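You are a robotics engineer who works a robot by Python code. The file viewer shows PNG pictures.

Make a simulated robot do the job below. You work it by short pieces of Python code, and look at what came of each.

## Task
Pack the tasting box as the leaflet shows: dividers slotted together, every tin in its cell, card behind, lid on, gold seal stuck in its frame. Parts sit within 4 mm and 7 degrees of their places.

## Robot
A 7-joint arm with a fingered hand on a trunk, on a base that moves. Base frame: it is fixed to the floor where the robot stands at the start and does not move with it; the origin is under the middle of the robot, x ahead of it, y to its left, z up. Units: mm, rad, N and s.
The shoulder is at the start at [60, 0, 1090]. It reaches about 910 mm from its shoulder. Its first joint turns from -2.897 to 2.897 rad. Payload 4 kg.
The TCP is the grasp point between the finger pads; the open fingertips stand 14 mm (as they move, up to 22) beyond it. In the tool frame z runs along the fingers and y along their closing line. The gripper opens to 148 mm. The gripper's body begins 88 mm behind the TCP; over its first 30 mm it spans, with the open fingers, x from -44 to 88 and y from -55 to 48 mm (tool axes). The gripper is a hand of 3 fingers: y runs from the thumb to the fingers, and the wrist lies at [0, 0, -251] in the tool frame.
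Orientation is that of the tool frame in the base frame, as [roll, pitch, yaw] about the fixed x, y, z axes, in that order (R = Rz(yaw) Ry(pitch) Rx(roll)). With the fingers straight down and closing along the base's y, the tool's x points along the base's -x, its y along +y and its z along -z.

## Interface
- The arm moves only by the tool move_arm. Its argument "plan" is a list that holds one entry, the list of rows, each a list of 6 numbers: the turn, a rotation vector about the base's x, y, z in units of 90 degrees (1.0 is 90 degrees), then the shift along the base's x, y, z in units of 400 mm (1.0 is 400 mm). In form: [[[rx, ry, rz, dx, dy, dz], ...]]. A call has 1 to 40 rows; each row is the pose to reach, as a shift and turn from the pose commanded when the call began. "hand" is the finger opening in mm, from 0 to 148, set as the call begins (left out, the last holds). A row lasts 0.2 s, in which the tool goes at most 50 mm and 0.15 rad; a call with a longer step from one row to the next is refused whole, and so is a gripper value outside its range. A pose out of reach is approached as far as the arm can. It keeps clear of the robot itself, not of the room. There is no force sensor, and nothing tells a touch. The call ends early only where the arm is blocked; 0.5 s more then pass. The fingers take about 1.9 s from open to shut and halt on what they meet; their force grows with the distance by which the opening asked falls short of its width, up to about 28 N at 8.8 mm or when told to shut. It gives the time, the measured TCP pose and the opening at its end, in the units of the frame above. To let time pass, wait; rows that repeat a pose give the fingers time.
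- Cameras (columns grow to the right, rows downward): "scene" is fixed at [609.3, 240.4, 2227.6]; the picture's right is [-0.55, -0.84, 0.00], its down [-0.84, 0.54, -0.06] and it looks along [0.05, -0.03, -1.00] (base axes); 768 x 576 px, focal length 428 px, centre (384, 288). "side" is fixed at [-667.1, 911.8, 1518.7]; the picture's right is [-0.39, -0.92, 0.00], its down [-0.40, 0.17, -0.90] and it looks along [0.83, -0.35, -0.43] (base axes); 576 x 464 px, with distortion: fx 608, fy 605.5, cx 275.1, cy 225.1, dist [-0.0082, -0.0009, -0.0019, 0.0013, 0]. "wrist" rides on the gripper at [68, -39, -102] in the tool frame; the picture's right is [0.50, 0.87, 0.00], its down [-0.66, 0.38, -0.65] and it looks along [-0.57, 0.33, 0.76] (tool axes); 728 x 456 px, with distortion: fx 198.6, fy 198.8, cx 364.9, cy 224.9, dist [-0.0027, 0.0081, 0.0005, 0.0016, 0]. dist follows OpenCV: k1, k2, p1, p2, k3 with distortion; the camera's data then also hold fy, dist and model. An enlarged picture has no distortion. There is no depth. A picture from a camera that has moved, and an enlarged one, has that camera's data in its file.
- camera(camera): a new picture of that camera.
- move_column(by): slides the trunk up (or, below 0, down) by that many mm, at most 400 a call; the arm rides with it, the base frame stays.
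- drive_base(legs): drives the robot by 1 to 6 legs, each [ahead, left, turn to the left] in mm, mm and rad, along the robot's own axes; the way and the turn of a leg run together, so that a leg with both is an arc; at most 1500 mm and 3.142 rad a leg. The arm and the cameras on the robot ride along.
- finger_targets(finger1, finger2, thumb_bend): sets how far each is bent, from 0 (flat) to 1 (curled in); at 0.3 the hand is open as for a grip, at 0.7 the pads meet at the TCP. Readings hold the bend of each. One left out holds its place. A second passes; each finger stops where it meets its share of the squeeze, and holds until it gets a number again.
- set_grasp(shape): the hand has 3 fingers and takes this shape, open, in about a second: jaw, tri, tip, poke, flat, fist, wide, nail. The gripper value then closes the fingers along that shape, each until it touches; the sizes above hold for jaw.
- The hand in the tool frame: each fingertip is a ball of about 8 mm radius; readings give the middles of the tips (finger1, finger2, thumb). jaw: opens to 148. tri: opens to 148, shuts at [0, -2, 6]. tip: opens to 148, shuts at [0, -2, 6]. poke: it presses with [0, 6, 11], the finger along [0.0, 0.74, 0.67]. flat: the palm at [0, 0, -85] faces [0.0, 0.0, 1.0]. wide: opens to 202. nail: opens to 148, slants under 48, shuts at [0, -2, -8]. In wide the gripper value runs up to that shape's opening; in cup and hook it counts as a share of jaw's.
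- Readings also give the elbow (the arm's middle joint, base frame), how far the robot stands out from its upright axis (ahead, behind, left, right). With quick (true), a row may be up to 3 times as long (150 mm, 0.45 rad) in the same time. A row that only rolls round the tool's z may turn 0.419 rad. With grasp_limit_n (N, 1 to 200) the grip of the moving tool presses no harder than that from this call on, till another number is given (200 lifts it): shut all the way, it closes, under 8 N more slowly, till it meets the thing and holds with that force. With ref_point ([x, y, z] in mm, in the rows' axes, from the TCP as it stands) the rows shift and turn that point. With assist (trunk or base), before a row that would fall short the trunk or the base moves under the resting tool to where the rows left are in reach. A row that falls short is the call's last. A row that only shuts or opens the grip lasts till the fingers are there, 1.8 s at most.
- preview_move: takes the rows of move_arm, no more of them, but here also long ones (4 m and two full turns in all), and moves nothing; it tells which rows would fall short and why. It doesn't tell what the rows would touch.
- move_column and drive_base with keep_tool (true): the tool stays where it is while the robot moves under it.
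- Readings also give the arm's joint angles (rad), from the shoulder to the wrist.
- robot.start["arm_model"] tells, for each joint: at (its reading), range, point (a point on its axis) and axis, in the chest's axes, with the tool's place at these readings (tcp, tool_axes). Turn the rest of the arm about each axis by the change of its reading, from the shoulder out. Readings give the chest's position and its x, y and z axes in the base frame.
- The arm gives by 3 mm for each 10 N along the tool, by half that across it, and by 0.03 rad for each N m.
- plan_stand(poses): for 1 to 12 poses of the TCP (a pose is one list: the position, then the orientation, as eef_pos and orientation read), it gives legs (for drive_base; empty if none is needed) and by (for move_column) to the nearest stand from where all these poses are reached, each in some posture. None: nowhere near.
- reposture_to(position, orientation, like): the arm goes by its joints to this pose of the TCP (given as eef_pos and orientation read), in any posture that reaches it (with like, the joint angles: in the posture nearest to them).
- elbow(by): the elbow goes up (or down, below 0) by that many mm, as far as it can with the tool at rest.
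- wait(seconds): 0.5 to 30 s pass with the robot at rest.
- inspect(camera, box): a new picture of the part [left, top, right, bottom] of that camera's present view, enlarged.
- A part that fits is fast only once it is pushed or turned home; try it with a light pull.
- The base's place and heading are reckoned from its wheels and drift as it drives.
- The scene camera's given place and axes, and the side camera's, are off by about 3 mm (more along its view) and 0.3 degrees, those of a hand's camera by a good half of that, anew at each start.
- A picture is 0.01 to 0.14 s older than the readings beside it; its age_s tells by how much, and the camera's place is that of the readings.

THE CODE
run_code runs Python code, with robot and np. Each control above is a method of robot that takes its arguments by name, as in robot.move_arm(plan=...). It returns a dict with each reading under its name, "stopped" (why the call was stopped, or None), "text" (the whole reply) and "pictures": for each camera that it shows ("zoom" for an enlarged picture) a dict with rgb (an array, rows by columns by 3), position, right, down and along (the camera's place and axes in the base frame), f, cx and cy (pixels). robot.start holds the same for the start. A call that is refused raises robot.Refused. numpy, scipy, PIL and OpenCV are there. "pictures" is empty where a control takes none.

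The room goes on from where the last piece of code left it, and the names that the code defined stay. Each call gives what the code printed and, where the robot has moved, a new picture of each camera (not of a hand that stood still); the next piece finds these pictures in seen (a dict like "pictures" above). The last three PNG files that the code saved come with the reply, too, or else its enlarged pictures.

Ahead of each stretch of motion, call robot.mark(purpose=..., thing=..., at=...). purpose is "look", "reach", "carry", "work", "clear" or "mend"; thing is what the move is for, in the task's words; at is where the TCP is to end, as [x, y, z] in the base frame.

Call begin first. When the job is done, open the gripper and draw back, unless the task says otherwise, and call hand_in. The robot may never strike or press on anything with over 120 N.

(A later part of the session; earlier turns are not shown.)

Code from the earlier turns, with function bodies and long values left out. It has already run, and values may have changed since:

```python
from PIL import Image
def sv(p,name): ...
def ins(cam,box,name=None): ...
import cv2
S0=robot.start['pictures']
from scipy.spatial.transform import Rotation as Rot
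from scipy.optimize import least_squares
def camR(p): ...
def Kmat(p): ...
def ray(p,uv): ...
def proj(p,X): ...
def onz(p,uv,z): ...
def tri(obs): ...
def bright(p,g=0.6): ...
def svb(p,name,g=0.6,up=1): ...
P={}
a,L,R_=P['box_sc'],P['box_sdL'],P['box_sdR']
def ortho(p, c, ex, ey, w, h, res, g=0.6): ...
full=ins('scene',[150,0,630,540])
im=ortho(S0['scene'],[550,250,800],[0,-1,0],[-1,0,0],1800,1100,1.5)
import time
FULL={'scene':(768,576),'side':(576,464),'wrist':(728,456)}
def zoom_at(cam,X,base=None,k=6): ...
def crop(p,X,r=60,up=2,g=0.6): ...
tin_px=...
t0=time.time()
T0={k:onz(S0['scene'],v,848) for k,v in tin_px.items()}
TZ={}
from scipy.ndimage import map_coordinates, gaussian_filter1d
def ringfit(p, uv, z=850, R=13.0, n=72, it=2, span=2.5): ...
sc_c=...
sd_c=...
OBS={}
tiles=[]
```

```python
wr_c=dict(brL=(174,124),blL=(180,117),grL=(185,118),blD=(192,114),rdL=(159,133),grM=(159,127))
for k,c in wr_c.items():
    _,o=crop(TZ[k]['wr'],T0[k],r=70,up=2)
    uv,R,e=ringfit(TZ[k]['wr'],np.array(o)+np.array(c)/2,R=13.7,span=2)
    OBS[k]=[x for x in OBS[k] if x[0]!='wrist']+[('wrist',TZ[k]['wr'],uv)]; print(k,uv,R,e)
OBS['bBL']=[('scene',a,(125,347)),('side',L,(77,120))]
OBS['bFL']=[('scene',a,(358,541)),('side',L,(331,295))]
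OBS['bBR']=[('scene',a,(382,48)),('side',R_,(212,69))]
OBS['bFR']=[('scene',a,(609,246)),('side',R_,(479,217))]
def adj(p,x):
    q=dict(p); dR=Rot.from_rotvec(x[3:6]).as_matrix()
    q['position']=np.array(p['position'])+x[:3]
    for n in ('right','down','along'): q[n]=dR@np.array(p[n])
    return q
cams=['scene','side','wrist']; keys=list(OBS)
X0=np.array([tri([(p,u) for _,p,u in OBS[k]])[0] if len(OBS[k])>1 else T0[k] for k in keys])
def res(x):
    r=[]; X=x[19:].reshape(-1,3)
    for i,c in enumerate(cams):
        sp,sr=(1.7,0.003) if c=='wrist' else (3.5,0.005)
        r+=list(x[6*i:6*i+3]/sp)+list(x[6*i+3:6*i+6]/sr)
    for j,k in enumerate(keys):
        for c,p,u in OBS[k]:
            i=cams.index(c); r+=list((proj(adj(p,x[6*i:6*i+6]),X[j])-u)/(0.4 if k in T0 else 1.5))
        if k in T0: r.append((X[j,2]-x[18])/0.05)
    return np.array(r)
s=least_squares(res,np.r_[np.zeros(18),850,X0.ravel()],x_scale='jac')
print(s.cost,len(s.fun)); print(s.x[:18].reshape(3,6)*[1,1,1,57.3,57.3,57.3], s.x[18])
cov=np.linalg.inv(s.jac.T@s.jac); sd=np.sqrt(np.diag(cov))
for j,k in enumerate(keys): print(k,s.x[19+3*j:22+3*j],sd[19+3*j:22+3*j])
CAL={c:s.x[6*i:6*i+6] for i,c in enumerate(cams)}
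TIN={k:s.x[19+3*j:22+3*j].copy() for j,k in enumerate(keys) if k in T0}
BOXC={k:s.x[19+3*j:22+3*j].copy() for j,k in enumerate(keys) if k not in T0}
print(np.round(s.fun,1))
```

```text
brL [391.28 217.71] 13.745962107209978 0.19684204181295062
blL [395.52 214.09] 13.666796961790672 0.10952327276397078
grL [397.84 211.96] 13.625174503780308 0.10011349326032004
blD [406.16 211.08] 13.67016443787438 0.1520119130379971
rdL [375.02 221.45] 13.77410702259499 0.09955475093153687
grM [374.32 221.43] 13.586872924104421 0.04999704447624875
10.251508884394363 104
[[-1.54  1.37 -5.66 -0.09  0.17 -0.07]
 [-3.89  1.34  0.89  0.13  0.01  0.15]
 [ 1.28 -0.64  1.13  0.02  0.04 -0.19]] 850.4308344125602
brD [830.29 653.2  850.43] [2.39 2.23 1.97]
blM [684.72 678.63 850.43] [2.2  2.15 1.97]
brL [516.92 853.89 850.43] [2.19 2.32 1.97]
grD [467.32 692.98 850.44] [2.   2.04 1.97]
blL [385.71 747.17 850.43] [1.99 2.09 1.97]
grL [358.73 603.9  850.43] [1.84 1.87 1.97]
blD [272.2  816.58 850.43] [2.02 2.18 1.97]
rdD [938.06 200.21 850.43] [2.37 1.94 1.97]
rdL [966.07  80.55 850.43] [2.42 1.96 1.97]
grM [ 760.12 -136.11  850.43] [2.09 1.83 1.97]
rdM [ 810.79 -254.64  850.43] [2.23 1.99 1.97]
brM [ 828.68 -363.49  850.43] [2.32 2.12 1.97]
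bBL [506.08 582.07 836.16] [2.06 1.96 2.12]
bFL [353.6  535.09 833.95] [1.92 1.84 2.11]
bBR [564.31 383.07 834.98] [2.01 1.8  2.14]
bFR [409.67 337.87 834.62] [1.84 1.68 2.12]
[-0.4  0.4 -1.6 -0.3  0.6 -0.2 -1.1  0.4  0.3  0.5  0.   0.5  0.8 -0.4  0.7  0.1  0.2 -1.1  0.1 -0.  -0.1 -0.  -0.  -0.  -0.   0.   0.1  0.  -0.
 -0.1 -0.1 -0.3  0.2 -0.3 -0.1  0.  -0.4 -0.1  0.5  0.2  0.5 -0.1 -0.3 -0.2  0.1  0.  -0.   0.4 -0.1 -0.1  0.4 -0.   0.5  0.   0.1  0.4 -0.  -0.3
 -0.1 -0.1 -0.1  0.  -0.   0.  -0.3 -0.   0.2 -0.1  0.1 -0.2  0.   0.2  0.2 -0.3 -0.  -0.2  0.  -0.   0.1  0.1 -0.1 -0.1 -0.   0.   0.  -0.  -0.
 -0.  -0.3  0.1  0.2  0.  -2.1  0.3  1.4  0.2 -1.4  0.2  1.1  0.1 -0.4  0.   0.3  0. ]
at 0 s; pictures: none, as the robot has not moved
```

```python
def C(p,cam): return adj(p,CAL[cam])
ang=np.radians(16.3); ev=np.array([np.cos(ang),np.sin(ang),0]); eu=np.array([-np.sin(ang),np.cos(ang),0]); ez=np.array([0,0,1.])
def grid(im,res,step=10,col=(255,255,0),lab=True,lines=False):
    im=np.ascontiguousarray(im); h,w=im.shape[:2]
    for k in range(-60,61):
        c=int(round(w/2+k*step/res)); r=int(round(h/2+k*step/res))
        if 0<=c<w:
            cv2.line(im,(c,0),(c,h if lines else 8),col,1); cv2.line(im,(c,h-8),(c,h),col,1)
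            if lab and k%2==0: cv2.putText(im,str(k*step),(c-10,20),0,0.35,col)
        if 0<=r<h:
            cv2.line(im,(0,r),(w if lines else 8,r),col,1); cv2.line(im,(w-8,r),(w,r),col,1)
            if lab and k%2==0: cv2.putText(im,str(k*step),(10,r+4),0,0.35,col)
    return im
bc=np.mean(list(BOXC.values()),axis=0); print(bc)
im=ortho(C(P['box_sc'],'scene'),bc,-eu,-ev,260,210,0.22); Image.fromarray(grid(im,0.22)).save('a.png')
a2,L2,R2=C(P['st_sc'],'scene'),C(P['st_sdL'],'side'),C(P['st_sdR'],'side')
D={}
for n,o in dict(cardL=[(a2,(180,282)),(L2,(136,122))],cardR=[(a2,(326,112)),(L2,(337,52))],
    s1L=[(a2,(305,425)),(R2,(97,271))],s1R=[(a2,(483,216)),(R2,(345,174))],
    s2L=[(a2,(353,466)),(R2,(156,300))],s2R=[(a2,(531,257)),(R2,(404,201))],
    s3L=[(a2,(401,507)),(R2,(217,333))],s3R=[(a2,(578,298)),(R2,(465,229))],
    standBL=[(a2,(101,333)),(L2,(25,232))],standFL=[(a2,(379,574)),(L2,(356,409))],standFR=[(a2,(640,266)),(R2,(543,261))],
    l1n1=[(a2,(238,311)),(L2,(205,189))],l1n2=[(a2,(300,238)),(L2,(291,157))],l1n3=[(a2,(362,167)),(L2,(372,126))],
    l2n1=[(a2,(287,351)),(L2,(261,216))],l2n2=[(a2,(348,280)),(L2,(347,182))],l2n3=[(a2,(410,208)),(L2,(429,150))]).items():
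    D[n],e=tri(o); print(n,D[n],e)
sc_=D['s1L']/2+D['s1R']/2
im=ortho(a2,sc_,-eu,-ev,260,230,0.22); Image.fromarray(grid(im,0.22)).save('b.png'); print(sc_)
```

```text
[458.42 459.53 834.93]
cardL [593.91 280.77 856.2 ] [0.52 0.52]
cardR [626.56 165.79 855.77] [0.44 0.44]
s1L [492.8  266.35 835.09] [0.13 0.13]
s1R [533.54 124.19 834.43] [0.79 0.79]
s2L [460.48 256.67 835.32] [0.24 0.24]
s2R [501.04 114.72 834.28] [0.75 0.75]
s3L [428.05 246.99 834.23] [0.4 0.4]
s3R [468.7  105.42 833.99] [1.03 1.03]
standBL [593.69 332.99 813.53] [0.32 0.32]
standFL [402.21 277.34 814.29] [0.18 0.18]
standFR [463.3   66.45 813.67] [0.18 0.18]
l1n1 [563.3  263.1  834.57] [0.22 0.22]
l1n2 [577.84 213.76 834.05] [0.19 0.19]
l1n3 [591.76 165.23 834.02] [0.28 0.28]
l2n1 [531.07 252.88 834.55] [0.08 0.08]
l2n2 [544.85 204.41 835.02] [0.3 0.3]
l2n3 [559.06 155.5  834.83] [0.02 0.02]
[513.17 195.27 834.76]
at 0 s; pictures: a.png, b.png
```

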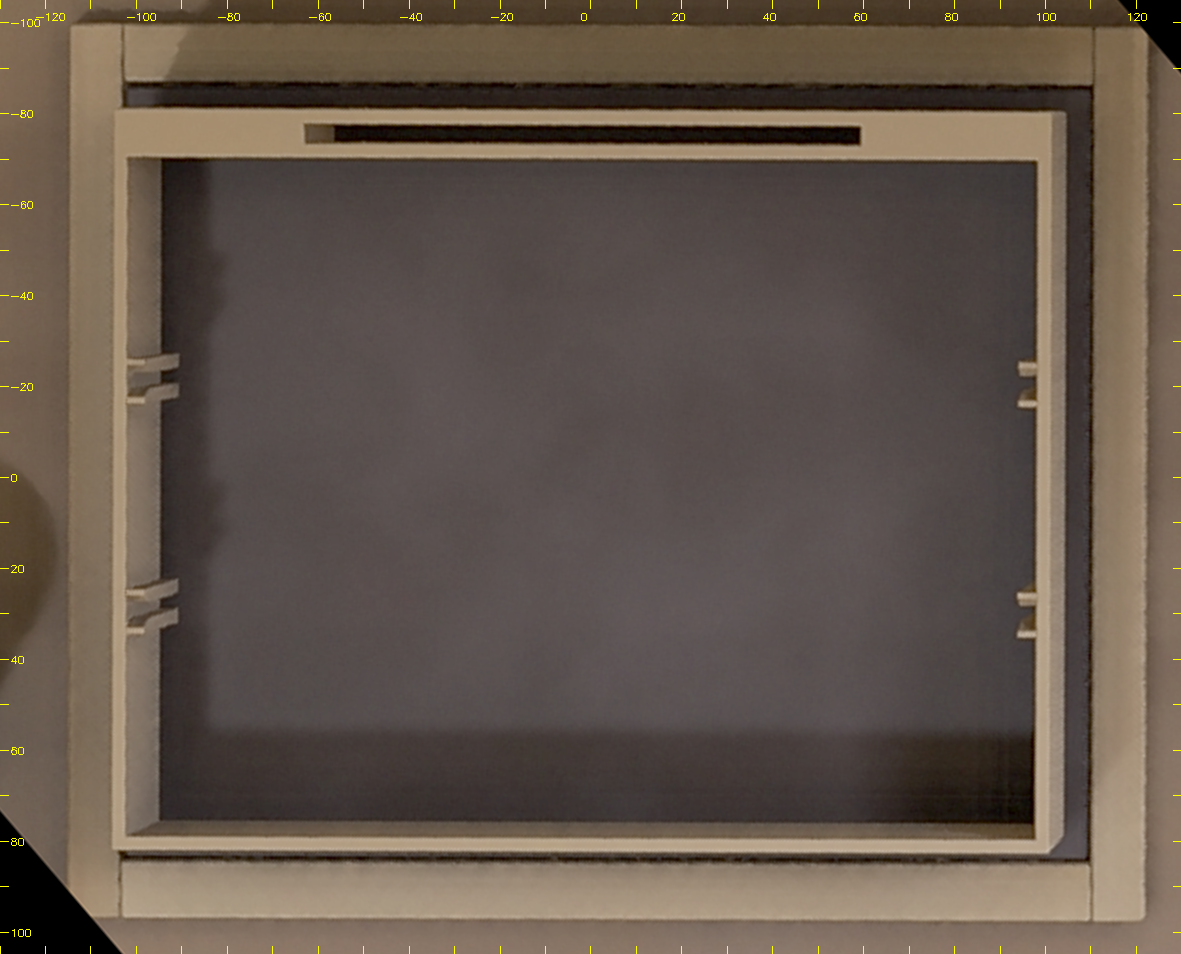

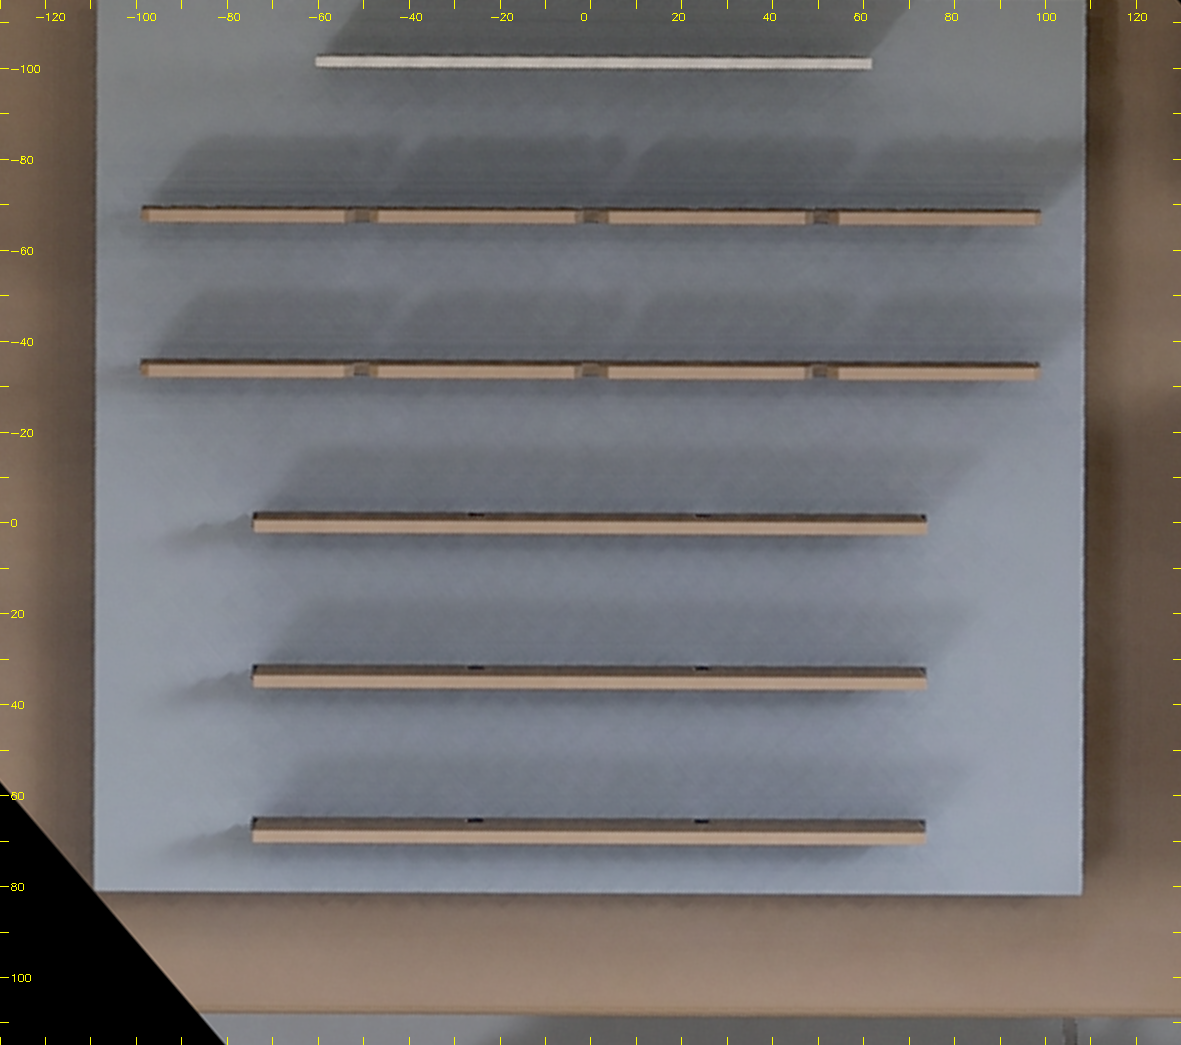

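```python
ang=np.radians(16.12); ev=np.array([np.cos(ang),np.sin(ang),0]); eu=np.array([-np.sin(ang),np.cos(ang),0])
O=bc+1.8*eu-4.6*ev; O[2]=0
def W(u,v,z): return O+u*eu+v*ev+z*ez
def U(X): X=np.array(X,float)-O; return np.stack([X@eu,X@ev,X[...,2]],-1)
print('O',O,'robot',U([0,0,0]))
for k,X in TIN.items(): print(k,U(X))
for k,X in D.items(): print(k,U(X))
P['body_sc']=ins('scene',[420,320,620,470]); svb(P['body_sc'],'a.png')
P['body_sd']=ins('side',[330,225,576,464]); svb(P['body_sd'],'b.png')
P['all_sc']=robot.camera(camera='scene')['pictures']['scene']; svb(P['all_sc'],'c.png',up=1.6)
```

```text
O [453.5  459.98   0.  ] robot [-315.98 -563.38    0.  ]
brD [ 81.01 415.62 850.43]
blM [145.85 282.84 850.43]
brL [360.81 170.3  850.43]
grD [220.    77.97 850.44]
blL [294.73  14.62 850.43]
grL [164.57 -51.08 850.43]
blD [392.92 -75.16 850.43]
rdD [-384.09  393.39  850.43]
rdL [-506.83  387.08  850.43]
grM [-657.78  129.06  850.43]
rdM [-785.72  144.84  850.43]
brM [-895.27  131.8   850.43]
cardL [-211.14   85.14  856.2 ]
cardR [-330.67   84.58  855.77]
s1L [-196.93  -16.    835.09]
s1R [-344.81  -16.33  834.43]
s2L [-197.25  -49.73  835.32]
s2R [-344.89  -50.19  834.28]
s3L [-197.55  -83.58  834.23]
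s3R [-344.84  -83.84  833.99]
standBL [-160.92   99.42  813.53]
standFL [-161.22  -99.98  814.29]
standFR [-380.78  -99.84  813.67]
l1n1 [-219.63   50.82  834.57]
l1n2 [-271.06   51.09  834.05]
l1n3 [-321.55   50.99  834.02]
l2n1 [-220.5    17.02  834.55]
l2n2 [-270.88   16.8   835.02]
l2n3 [-321.82   16.88  834.83]
at 0 s; pictures: a.png, b.png, c.png
```

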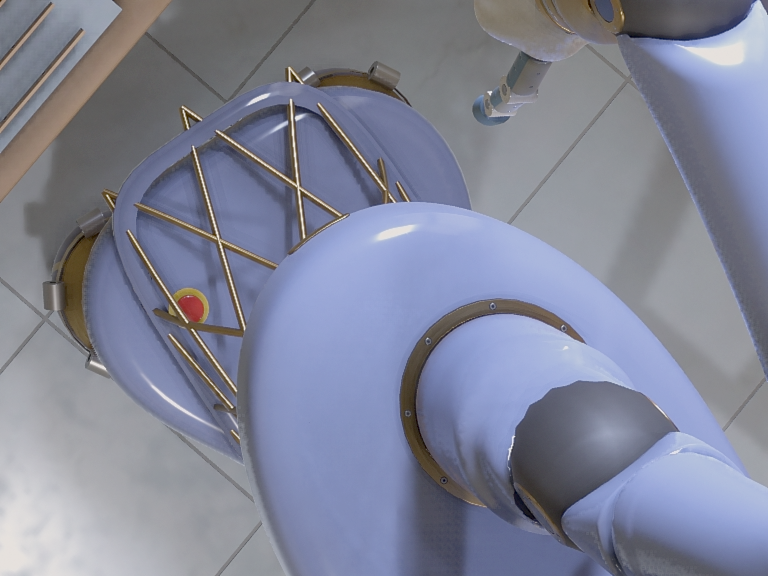

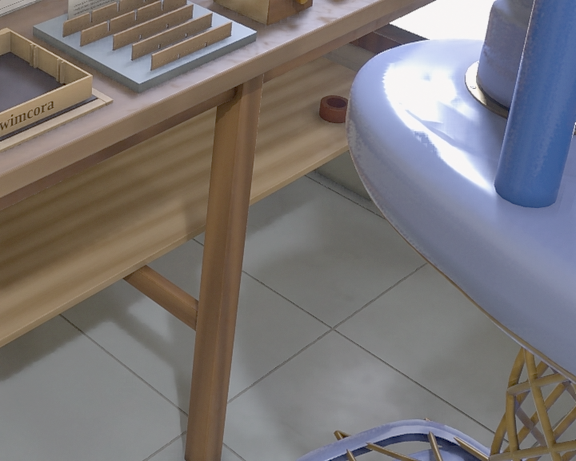

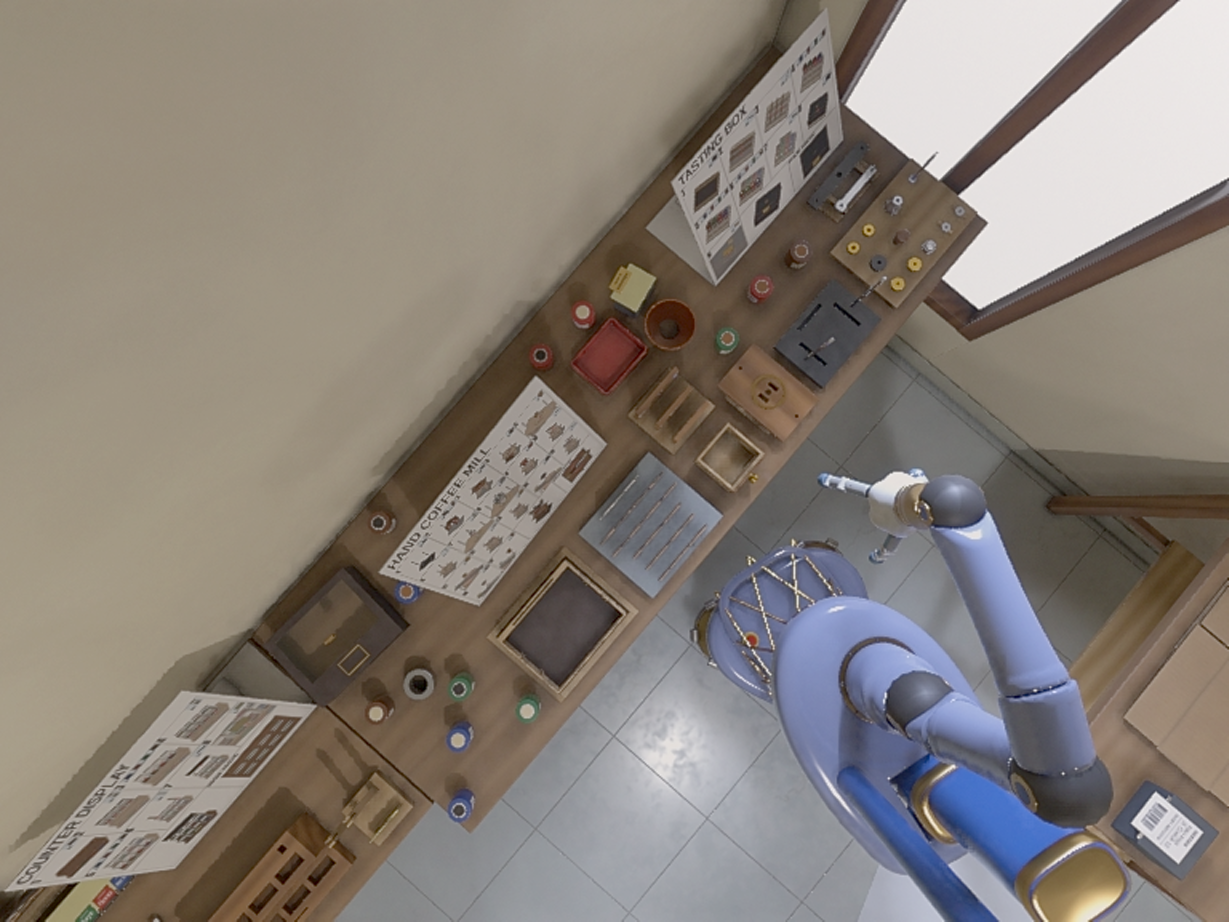

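```python
SC=C(S0['scene'],'scene'); SD=C(S0['side'],'side')
P['lid_sc']=ins('scene',[145,348,273,444]); svb(P['lid_sc'],'a.png',0.5)
P['lid_sd']=ins('side',[24,205,144,301]); svb(P['lid_sd'],'b.png',0.55)
P['rod_sd']=ins('side',[440,110,576,220]); svb(P['rod_sd'],'c.png',0.7)
for n,o in dict(cmTL=[(SC,(237,357)),(SD,(160,145))],cmTR=[(SC,(336,236)),(SD,(289,114))],cmBL=[(SC,(299,378)),(SD,(200,263))],cmBR=[(SC,(379,277)),(SD,(323,214))],
   tbTL=[(SC,(419,113)),(SD,(377,89))],tbTR=[(SC,(516,6)),(SD,(456,72))],tbBL=[(SC,(447,177)),(SD,(405,176))],
   ).items():
    X,e=tri(o); print(n,U(X),e)
b=C(P['body_sc'],'scene'); b2=C(P['body_sd'],'side')
for z in (60,200,300): print(z,[onz(b,p,z)[:2] for p in ((45,295),(385,65),(180,108),(290,68),(90,220))])
for z in (850,900,930): print(z,[onz(b,p,z)[:2] for p in ((238,400),(290,260),(400,203),(560,260))])
print('leg foot',U(onz(b2,(203,459),0)),U(onz(b2,(243,80),760)))
```

```text
cmTL [  87.51  308.9  1063.96] [0.76 0.76]
cmTR [-330.94  324.27 1064.31] [0.52 0.52]
cmBL [ 84.19 160.58 801.89] [0.74 0.74]
cmBR [-338.04  179.17  804.49] [1.03 1.03]
tbTL [-742.55  374.9  1065.39] [1.8 1.8]
tbTR [-1155.3    369.44  1067.72] [0.69 0.69]
tbBL [-743.26  225.8   807.55] [0.28 0.28]
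60 [array([132.48, 260.71]), array([ 136.59, -275.78]), array([236.85, -19.94]), array([ 201.34, -169.42]), array([180.66, 158.59])]
200 [array([163.26, 259.48]), array([ 167.1 , -242.26]), array([260.87,  -2.99]), array([ 227.66, -142.79]), array([208.32, 163.98])]
300 [array([185.24, 258.61]), array([ 188.89, -218.32]), array([278.03,   9.11]), array([ 246.46, -123.77]), array([228.08, 167.83])]
850 [array([148.81, 168.17]), array([219.41,  68.98]), array([208.22, -33.2 ]), array([  97.58, -117.55])]
900 [array([165.54, 170.85]), array([233.57,  75.27]), array([222.78, -23.18]), array([ 116.17, -104.46])]
930 [array([175.57, 172.46]), array([242.06,  79.05]), array([231.52, -17.16]), array([127.33, -96.6 ])]
leg foot [-398.51  -70.29    0.  ] [-343.85 -114.53  760.  ]
at 0 s; pictures: a.png, b.png, c.png
```

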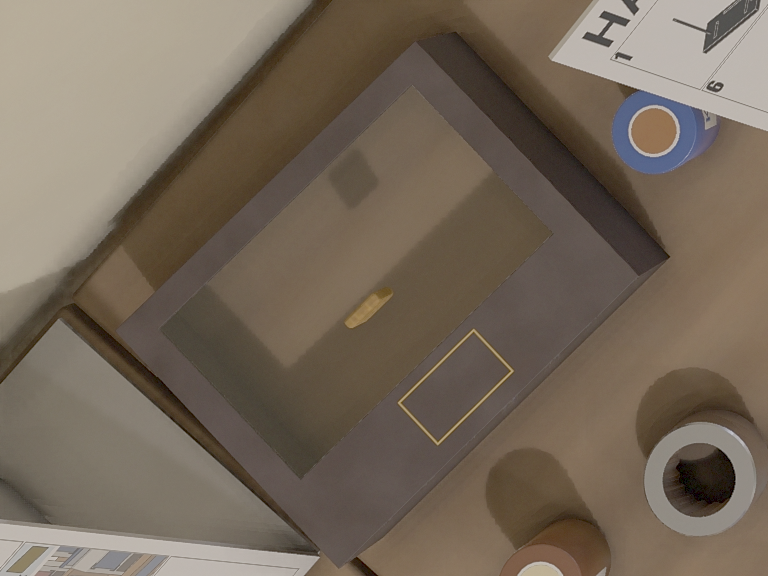

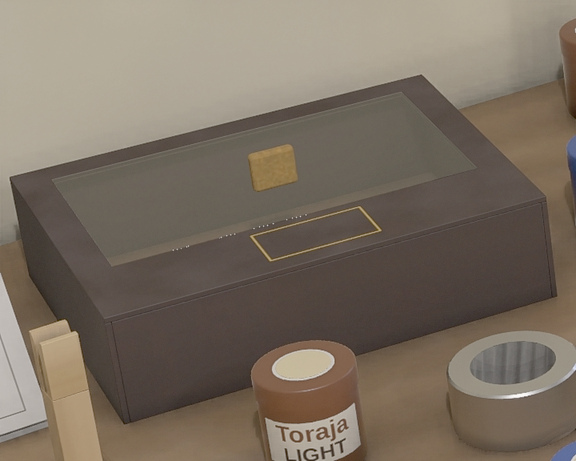

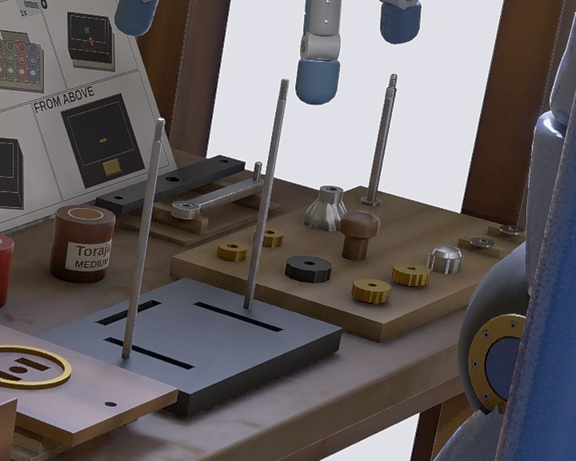

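```python
l1,l2=C(P['lid_sc'],'scene'),C(P['lid_sd'],'side')
LID={}
for n,o in dict(BL=[(l1,(117,330)),(l2,(10,178))],BR=[(l1,(417,42)),(l2,(421,75))],FR=[(l1,(638,277)),(l2,(545,197))],FL=[(l1,(337,567)),(l2,(107,319))],
   fBL=[(l1,(399,403)),(l2,(251,236))],fBR=[(l1,(474,331)),(l2,(361,207))],fFR=[(l1,(512,371)),(l2,(380,230))],fFL=[(l1,(437,444)),(l2,(270,260))],
   botFR=[(l1,(669,257)),(l2,(556,295))],tabL=[(l1,(348,324)),(l2,(250,154))],tabR=[(l1,(377,296)),(l2,(294,145))]).items():
    LID[n],e=tri(o); print(n,U(LID[n]),e)
P['seal_sc']=ins('scene',[330,132,458,228]); P['seal_sd']=ins('side',[304,130,400,207])
s1,s2=C(P['seal_sc'],'scene'),C(P['seal_sd'],'side')
def cropb(p,box,up,name,g=0.6):
    a=bright(p,g)[box[1]:box[3],box[0]:box[2]]
    Image.fromarray(cv2.resize(a,None,fx=up,fy=up,interpolation=cv2.INTER_CUBIC)).save(name)
cropb(s1,(290,170,490,390),4,'a.png'); cropb(s2,(180,130,400,300),4,'b.png')
P['rod_sc']=ins('scene',[470,150,598,246]); svb(P['rod_sc'],'c.png',0.6)
```

```text
BL [404.11 425.58 856.33] [0.24 0.24]
BR [191.2  407.27 856.82] [0.52 0.52]
FR [205.82 237.45 856.77] [0.01 0.01]
FL [417.92 256.25 856.43] [0.86 0.86]
fBL [335.23 288.52 857.49] [0.08 0.08]
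fBR [281.79 283.45 857.7 ] [0.34 0.34]
fFR [284.51 254.86 857.65] [0.04 0.04]
fFL [337.83 259.39 857.69] [0.1 0.1]
botFR [205.57 237.98 800.92] [0.02 0.02]
tabL [314.31 332.48 877.67] [0.42 0.42]
tabR [293.47 330.37 877.16] [0.41 0.41]
at 0 s; pictures: a.png, b.png, c.png
```

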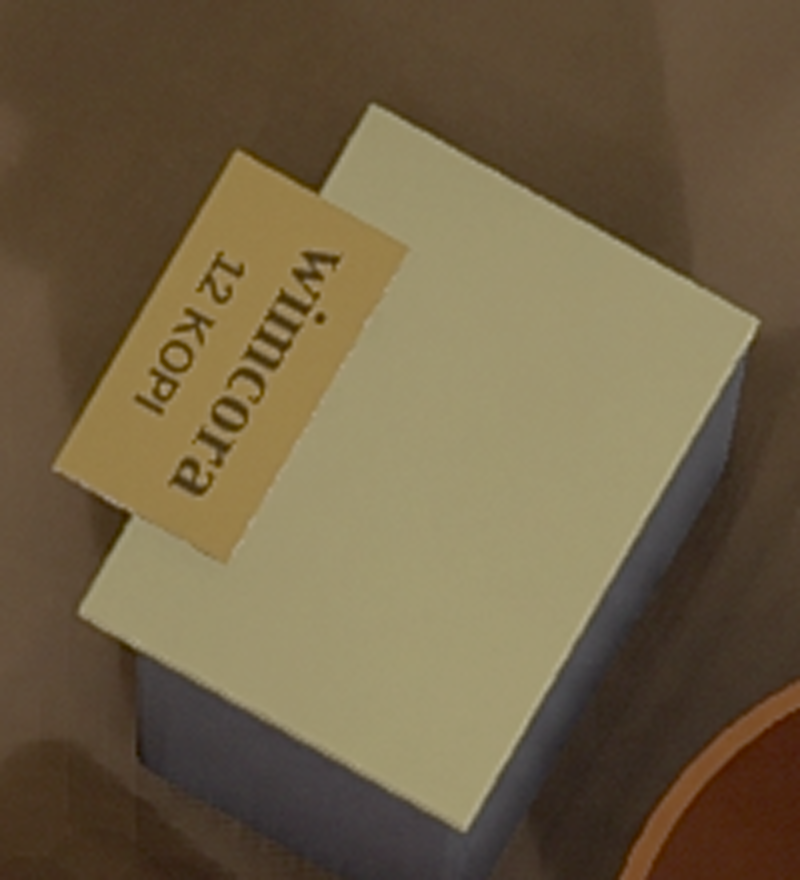

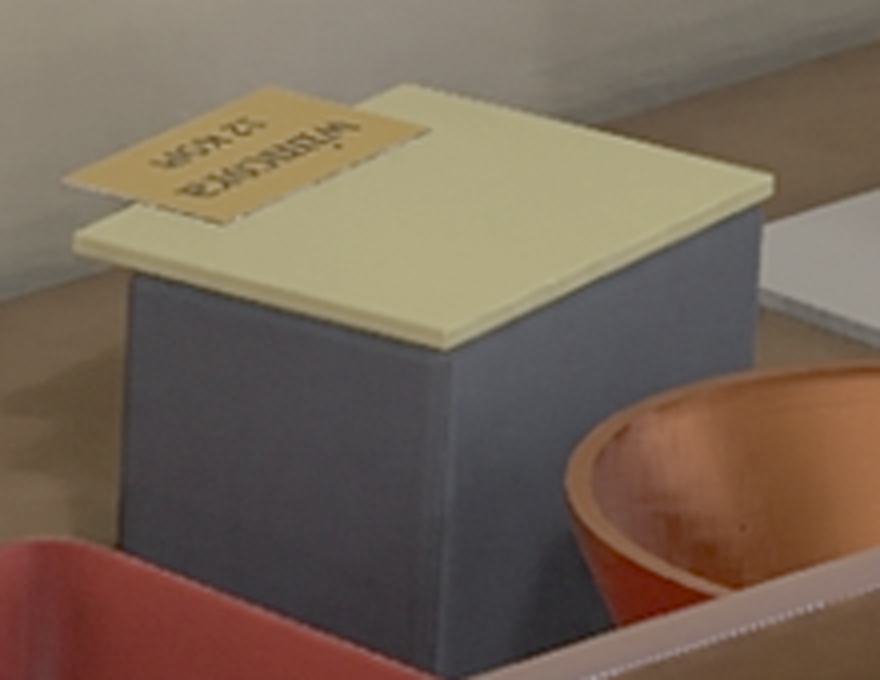

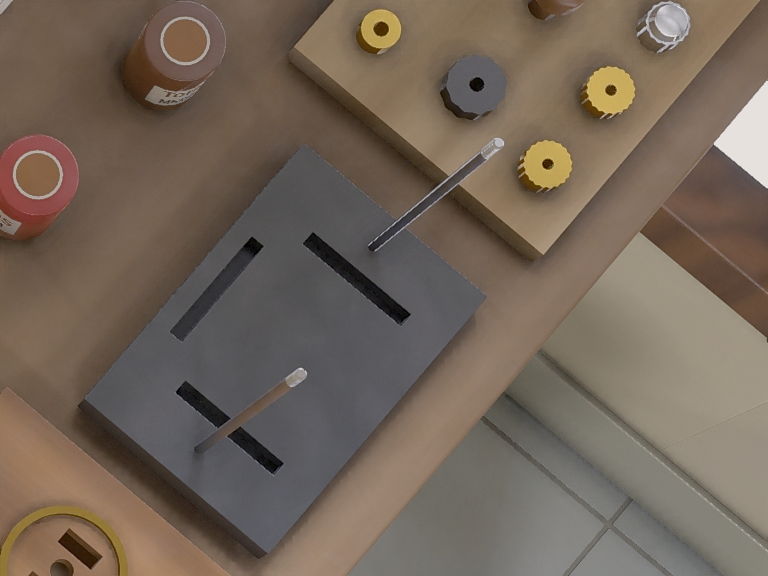

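```python
f1=lambda p:(290+(p[0]+0.5)/4-0.5,170+(p[1]+0.5)/4-0.5); f2=lambda p:(180+(p[0]+0.5)/4-0.5,130+(p[1]+0.5)/4-0.5)
SEAL={}
for n,(p,q) in dict(farL=((52,467),(60,180)),farR=((238,149),(270,85)),nearR=((411,247),(432,128)),nearL=((227,565),(223,224)),
    pFarL=((78,611),(73,236)),pFarR=((373,102),(408,84)),pNearR=((761,320),(775,178)),pNearL=((466,832),(445,334))).items():
    SEAL[n],e=tri([(s1,f1(p)),(s2,f2(q))]); print(n,U(SEAL[n]),e)
r1,r2=C(P['rod_sc'],'scene'),C(P['rod_sd'],'side')
for p,q in (((301,374),(161,120)),((498,143),(285,81))): print('rod',U(tri([(r1,p),(r2,q)])[0]))
print('table back',U(onz(l1,(75,303),800)),U(onz(l1,(325,0),800)))
full=C(P['all_sc'],'scene')
im=ortho(full,W(-300,100,800),-eu,-ev,2000,1000,1.6)
for u in range(-1300,701,100):
    c=int(im.shape[1]/2-(u+300)/1.6); cv2.line(im,(c,0),(c,im.shape[0] if u%200==0 else 10),(255,255,0),1); cv2.putText(im,str(u),(c,22),0,0.4,(255,255,255))
for v in range(-400,601,100):
    r=int(im.shape[0]/2-(v-100)/1.6); cv2.line(im,(0,r),(im.shape[1] if v%200==0 else 10,r),(255,255,0),1); cv2.putText(im,str(v),(0,r),0,0.4,(255,255,255))
Image.fromarray(im).save('a.png')
z=ins('side',[0,0,576,464]); svb(z,'b.png',0.7,up=2)
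```

```text
farL [-577.25  377.6   860.88] [0.08 0.08]
farR [-626.66  387.11  861.13] [0.11 0.11]
nearR [-631.72  360.74  860.88] [0.17 0.17]
nearL [-582.39  351.16  860.71] [0.27 0.27]
pFarL [-564.85  362.24  859.88] [0.05 0.05]
pFarR [-643.9   377.66  860.04] [0.04 0.04]
pNearR [-655.22  318.66  859.93] [0.2 0.2]
pNearL [-575.92  303.06  860.09] [0.2 0.2]
rod [-737.54  -21.14  995.16]
rod [-888.33  -20.96  994.01]
table back [435.17 466.5  800.  ] [225.13 473.81 800.  ]
at 0 s; pictures: a.png, b.png
```

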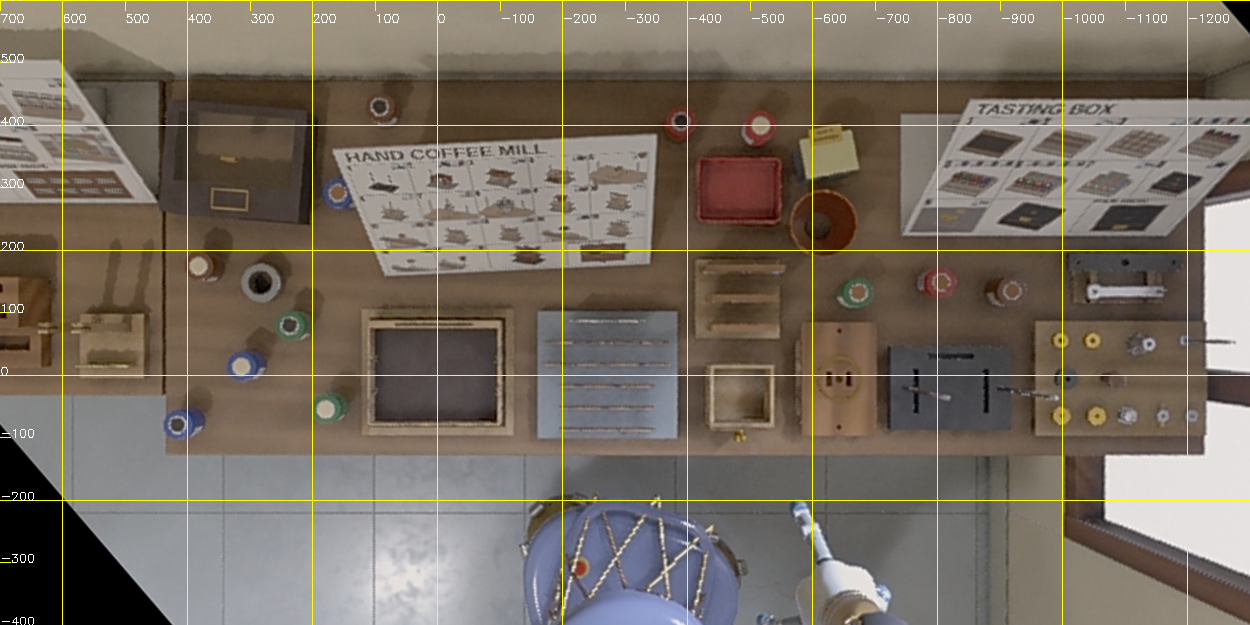

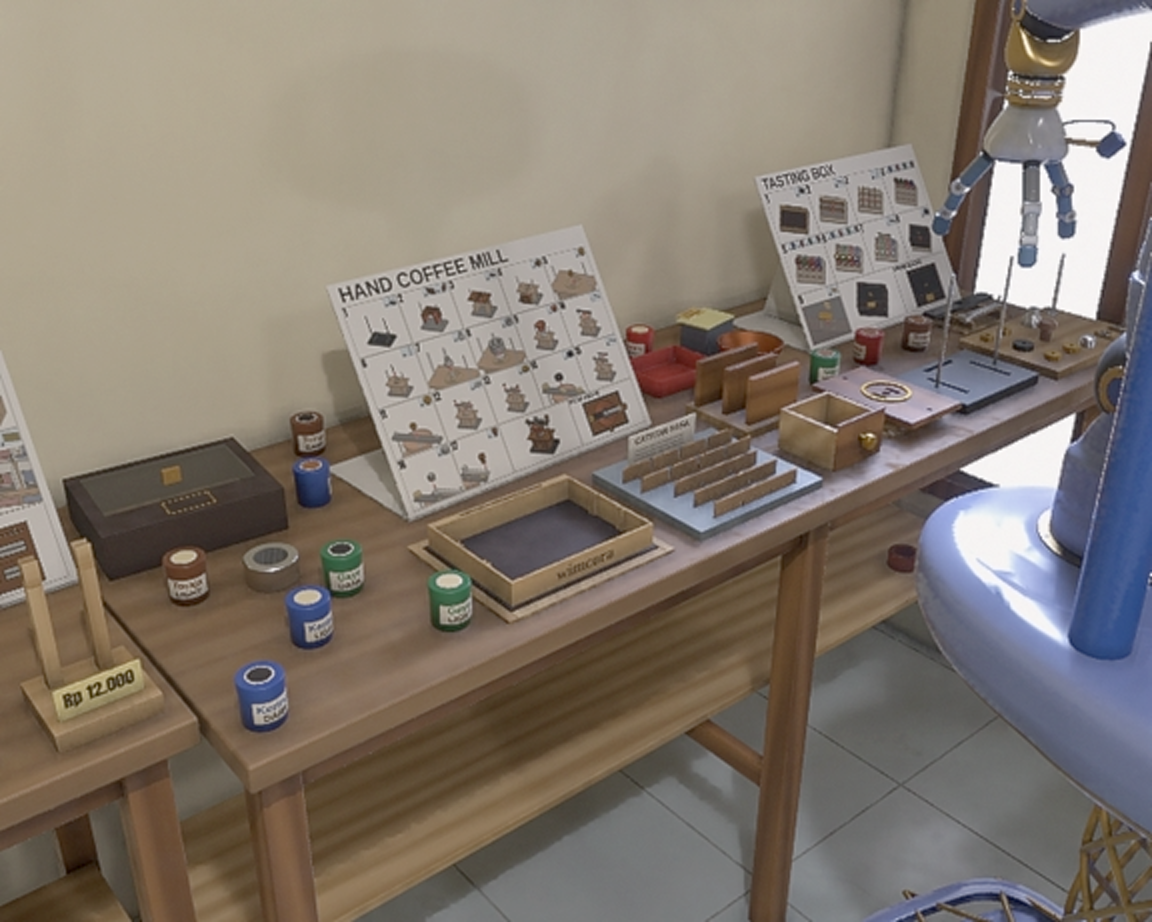

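```python
P['leg_wr']=ins('wrist',[320,0,562,170]); svb(P['leg_wr'],'a.png',0.7)
P['oval_wr']=ins('wrist',[440,0,728,180]); svb(P['oval_wr'],'b.png',0.9)
P['leg_sd']=ins('side',[340,250,576,464]); svb(P['leg_sd'],'c.png',0.6)
```

```text
at 0 s; pictures: a.png, b.png, c.png
```

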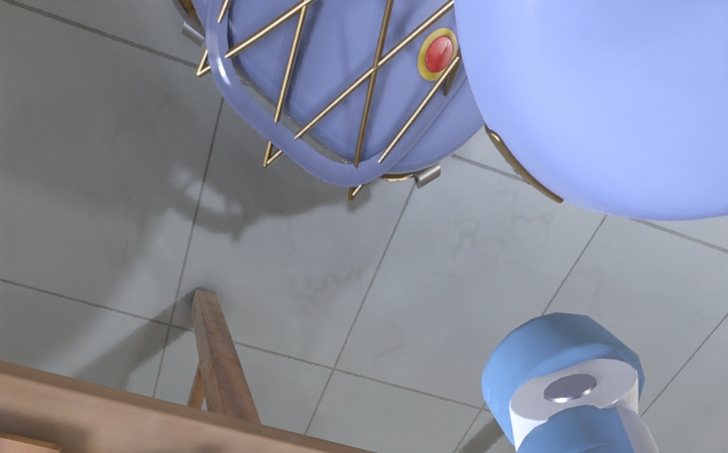

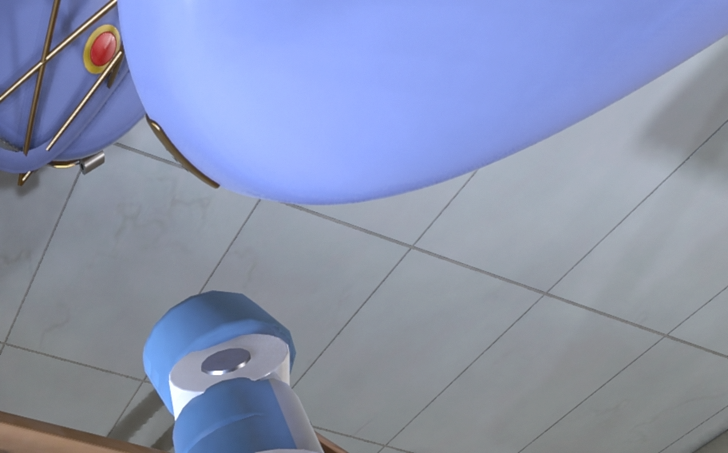

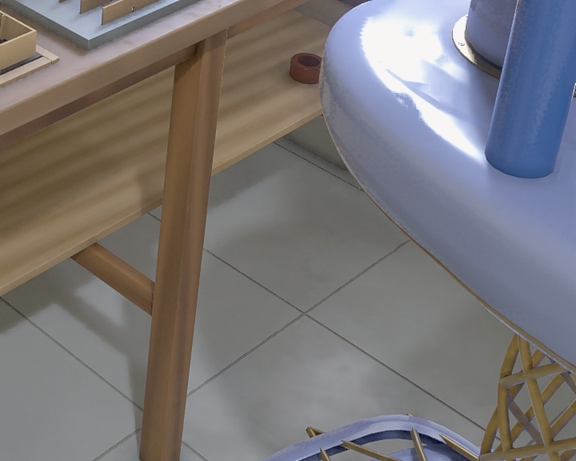

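```python
lw=C(P['leg_wr'],'wrist'); ow=C(P['oval_wr'],'wrist'); b=C(P['body_sc'],'scene'); ls=C(P['leg_sd'],'side')
print('leg foot',U(onz(lw,(196,288),0)),U(onz(lw,(216,292),0)))
for n,(p,q) in dict(tipmid=((182,107),(265,165)),tipL=((104,191),(350,198)),tipR=((289,67),(197,75)),estop=((188,307),(441,54)),roller=((92,222),(428,176))).items():
    print(n,*tri([(b,p),(lw,q)]))
print('oval ring',*tri([(b,(289,254)),(lw,(562,200))]),*tri([(b,(347,214)),(lw,(486,127))]))
for uv in ((320,100),(330,140),(360,185),(420,245),(500,318),(325,45),(350,12)):
    r=ray(ls,uv); o=ls['position']; print(uv,[ (o+r*(x-o[0])/r[0]) for x in (50,120,190)])
for uv in ((230,190),(330,203),(480,168),(600,108),(720,35),(130,80)):
    print(uv,[onz(ow,uv,z) for z in (850,890)])
AM=robot.start['arm_model']
q0=np.array(AM['at']); AX=np.array(AM['axis']); AX/=np.linalg.norm(AX,axis=1)[:,None]; PT=np.array(AM['point']); RNG=np.array(AM['range'])
def fk(q):
    R=np.eye(3); t=np.zeros(3); pts=[]
    for i in range(7):
        pts.append(R@PT[i]+t)
        Ri=Rot.from_rotvec(AX[i]*(q[i]-q0[i])).as_matrix()
        t=R@(PT[i]-Ri@PT[i])+t; R=R@Ri
    return R@np.array(AM['tcp'])+t, R@np.array(AM['tool_axes']).T, np.array(pts)
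print(fk(q0))
print(robot.start['text'])
```

```text
leg foot [-417.32  -89.5     0.  ] [-375.6   -92.31    0.  ]
tipmid [269.53   1.15 254.67] [0.43 0.43]
tipL [237.41 133.4  252.27] [0.49 0.49]
tipR [ 239.74 -131.98  255.25] [0.07 0.07]
estop [ 72.87 126.44 269.67] [2.5 2.5]
roller [206.45 172.08 353.96] [28.8 28.8]
oval ring [226.97  68.47 862.  ] [0.29 0.29] [225.29   8.98 852.53] [0.16 0.16]
(320, 100) [array([ 50.  , 260.85, 937.8 ]), array([120.  , 197.52, 881.32]), array([190.  , 134.19, 824.83])]
(330, 140) [array([ 50.  , 243.5 , 893.48]), array([120.  , 178.48, 832.69]), array([190.  , 113.47, 771.9 ])]
(360, 185) [array([ 50.  , 201.6 , 835.02]), array([120.  , 132.52, 768.56]), array([190.  ,  63.44, 702.1 ])]
(420, 245) [array([ 50.  , 115.78, 742.44]), array([120.  ,  38.37, 666.99]), array([190.  , -39.04, 591.54])]
(500, 318) [array([ 50.  , -13.94, 609.86]), array([ 120.  , -103.95,  521.53]), array([ 190.  , -193.96,  433.21])]
(325, 45) [array([ 50.  , 264.25, 991.23]), array([120.  , 201.25, 939.94]), array([190.  , 138.25, 888.64])]
(350, 12) [array([  50.  ,  243.61, 1017.37]), array([120.  , 178.6 , 968.61]), array([190.  , 113.6 , 919.85])]
(230, 190) [array([221.59,  83.73, 850.  ]), array([231.28,  60.62, 890.  ])]
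(330, 203) [array([194.14, 144.9 , 850.  ]), array([206.65, 115.5 , 890.  ])]
(480, 168) [array([138.9 , 205.98, 850.  ]), array([157.11, 170.28, 890.  ])]
(600, 108) [array([ 92.22, 232.63, 850.  ]), array([115.24, 194.18, 890.  ])]
(720, 35) [array([ 49.24, 249.03, 850.  ]), array([ 76.69, 208.9 , 890.  ])]
(130, 80) [array([218.86, -11.39, 850.  ]), array([228.83, -24.69, 890.  ])]
(array([ 382.3, -102.8,   46. ]), array([[-1., -0., -0.],
       [-0.,  1.,  0.],
       [ 0.,  0., -1.]]), array([[  60. ,    0. , -161.7],
       [  60. ,    0. ,    0.2],
       [  53.3,   -0.4,  101. ],
       [  72.7,  -11.6,  338.3],
       [ 177.3,  -43. ,  349.1],
       [ 382.3, -102.8,  296.6],
       [ 382.3, -102.8,  226.6]]))
time: 0.0
eef_pos: [383.1, -103.2, 1136.0]
orientation: [3.141, -0.001, -3.14]
opening: 148.1
shape: jaw
bend: [0.3, 0.3, 0.3]
fingertips: [[70.5, 41.2, 5.7], [-71.1, 41.3, 5.7], [0.5, -81.7, 6.2]]
joint angles: [-0.049, -0.066, -0.339, 1.874, -0.023, 1.33, -1.855]
elbow: [73.4, -12.3, 1429.9]
trunk travel left (down, up): [-525.0, 65.0]
robot x, y, heading: [1.1, 0.1, 0.003]
stands out: [465.0, 285.0, 337.0, 261.0]
chest position: [0.1, 0.3, 1089.2]
chest axes: [[1.0, 0.0, 0.0], [0.0, 1.0, 0.0], [0.0, 0.0, 1.0]]
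at 0 s; pictures: none, as the robot has not moved
```

```python
def leg_to(cur,tgt):
    dx,dy=tgt[0]-cur[0],tgt[1]-cur[1]; c,s_=np.cos(cur[2]),np.sin(cur[2])
    d=np.array([c*dx+s_*dy,-s_*dx+c*dy]); th=tgt[2]-cur[2]
    if abs(th)>1e-4:
        V=np.array([[np.sin(th),-(1-np.cos(th))],[1-np.cos(th),np.sin(th)]])/th; d=np.linalg.solve(V,d)
    return [float(d[0]),float(d[1]),float(th)]
B1=W(-420,-402,0); lg=leg_to([0,0,0],[B1[0],B1[1],ang]); print(B1,lg)
robot.mark(purpose='reach',thing='long divider',at=[float(x) for x in W(-523,-19,1136)])
r=robot.drive_base(legs=[lg]); print(r['text'])
LAST=r
```

```text
[183.92 -55.12   0.  ] [174.94581922192785, -80.63165869103845, 0.28134707542148596]
time: 1.9
eef_pos: [583.3, -47.8, 1136.5]
orientation: [3.141, -0.001, -2.869]
opening: 148.1
shape: jaw
bend: [0.3, 0.3, 0.3]
fingertips: [[70.5, 41.2, 5.7], [-71.1, 41.3, 5.7], [0.5, -81.7, 6.2]]
joint angles: [-0.049, -0.066, -0.339, 1.874, -0.023, 1.33, -1.855]
elbow: [260.8, -42.0, 1428.5]
trunk travel left (down, up): [-525.0, 65.0]
robot x, y, heading: [185.8, -50.2, 0.277]
stands out: [465.0, 328.0, 338.0, 312.0]
chest position: [187.9, -51.2, 1089.9]
chest axes: [[0.9634, 0.2682, 0.0004], [-0.2682, 0.9634, -0.0007], [-0.0006, 0.0005, 1.0]]
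at 2 s; pictures: scene, wrist, side
```

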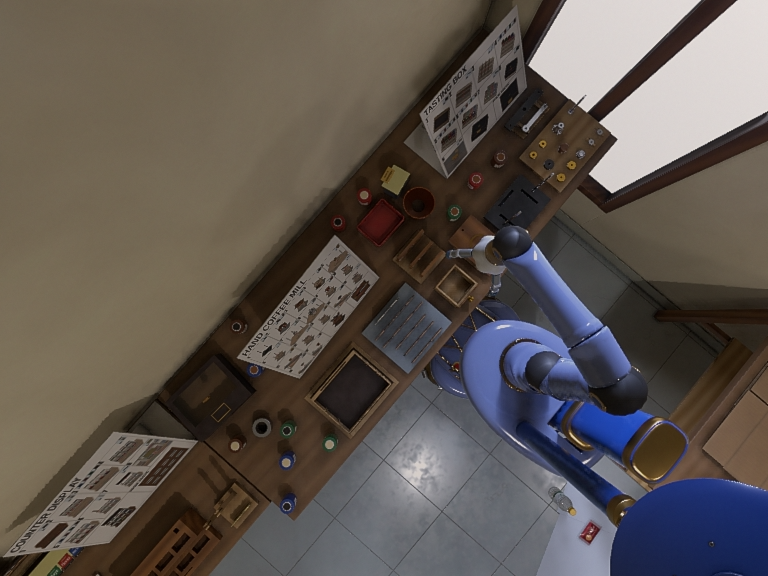

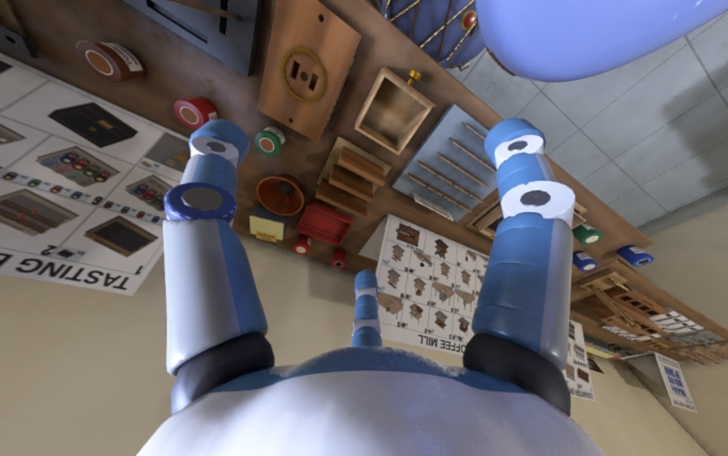

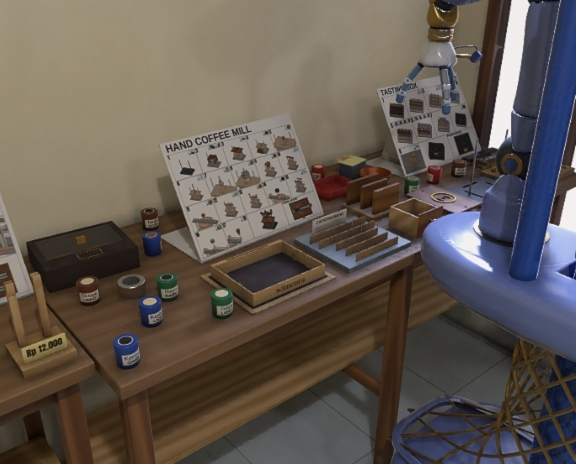

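```python
def pose_of(r):
    T=np.eye(4); T[:3,:3]=Rot.from_euler('xyz',r['orientation']).as_matrix(); T[:3,3]=r['eef_pos']; return T
def camT(p):
    T=np.eye(4); T[:3,:3]=camR(p).T; T[:3,3]=p['position']; return T
def withT(p,T):
    q=dict(p); q['position']=T[:3,3].copy(); q['right'],q['down'],q['along']=T[:3,0].copy(),T[:3,1].copy(),T[:3,2].copy(); return q
def orthon(T):
    T=T.copy(); u,_,vt=np.linalg.svd(T[:3,:3]); T[:3,:3]=u@vt; return T
def v2T(x):
    T=np.eye(4); T[:3,:3]=Rot.from_rotvec(x[3:6]).as_matrix(); T[:3,3]=x[:3]; return T
def T2v(T): return np.r_[T[:3,3],Rot.from_matrix(T[:3,:3]).as_rotvec()]
inv=np.linalg.inv
def show(T): v=T2v(T); return np.r_[v[:3],np.degrees(v[3:])]
w1=seen['wrist']
HE0=inv(pose_of(robot.start))@orthon(camT(S0['wrist'])); print(HE0); print(inv(pose_of(LAST))@orthon(camT(w1)))
obs=[]; tiles=[]
for k in ('brM','rdM','grM','rdL','rdD','grL','blL','blD'):
    z=zoom_at('wrist',TIN[k],base=w1,k=4)
    t,o=crop(z,TIN[k],r=70,up=2); t=np.ascontiguousarray(t); cv2.putText(t,k,(2,14),0,0.5,(255,255,0)); tiles.append(t); obs.append((k,z,o))
Image.fromarray(np.vstack([np.hstack(tiles[i*4:i*4+4]) for i in range(2)])).save('a.png')
print(show(inv(orthon(camT(w1)))@orthon(camT(obs[0][1]))))
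```

```text
[[   0.5    -0.65   -0.57   68.96]
 [   0.87    0.38    0.33  -36.43]
 [   0.     -0.66    0.76 -100.95]
 [   0.      0.      0.      1.  ]]
[[   0.5    -0.66   -0.57   68.21]
 [   0.87    0.38    0.32  -37.07]
 [   0.     -0.65    0.76 -100.25]
 [   0.      0.      0.      1.  ]]
[0. 0. 0. 0. 0. 0.]
at 2 s; pictures: a.png
```

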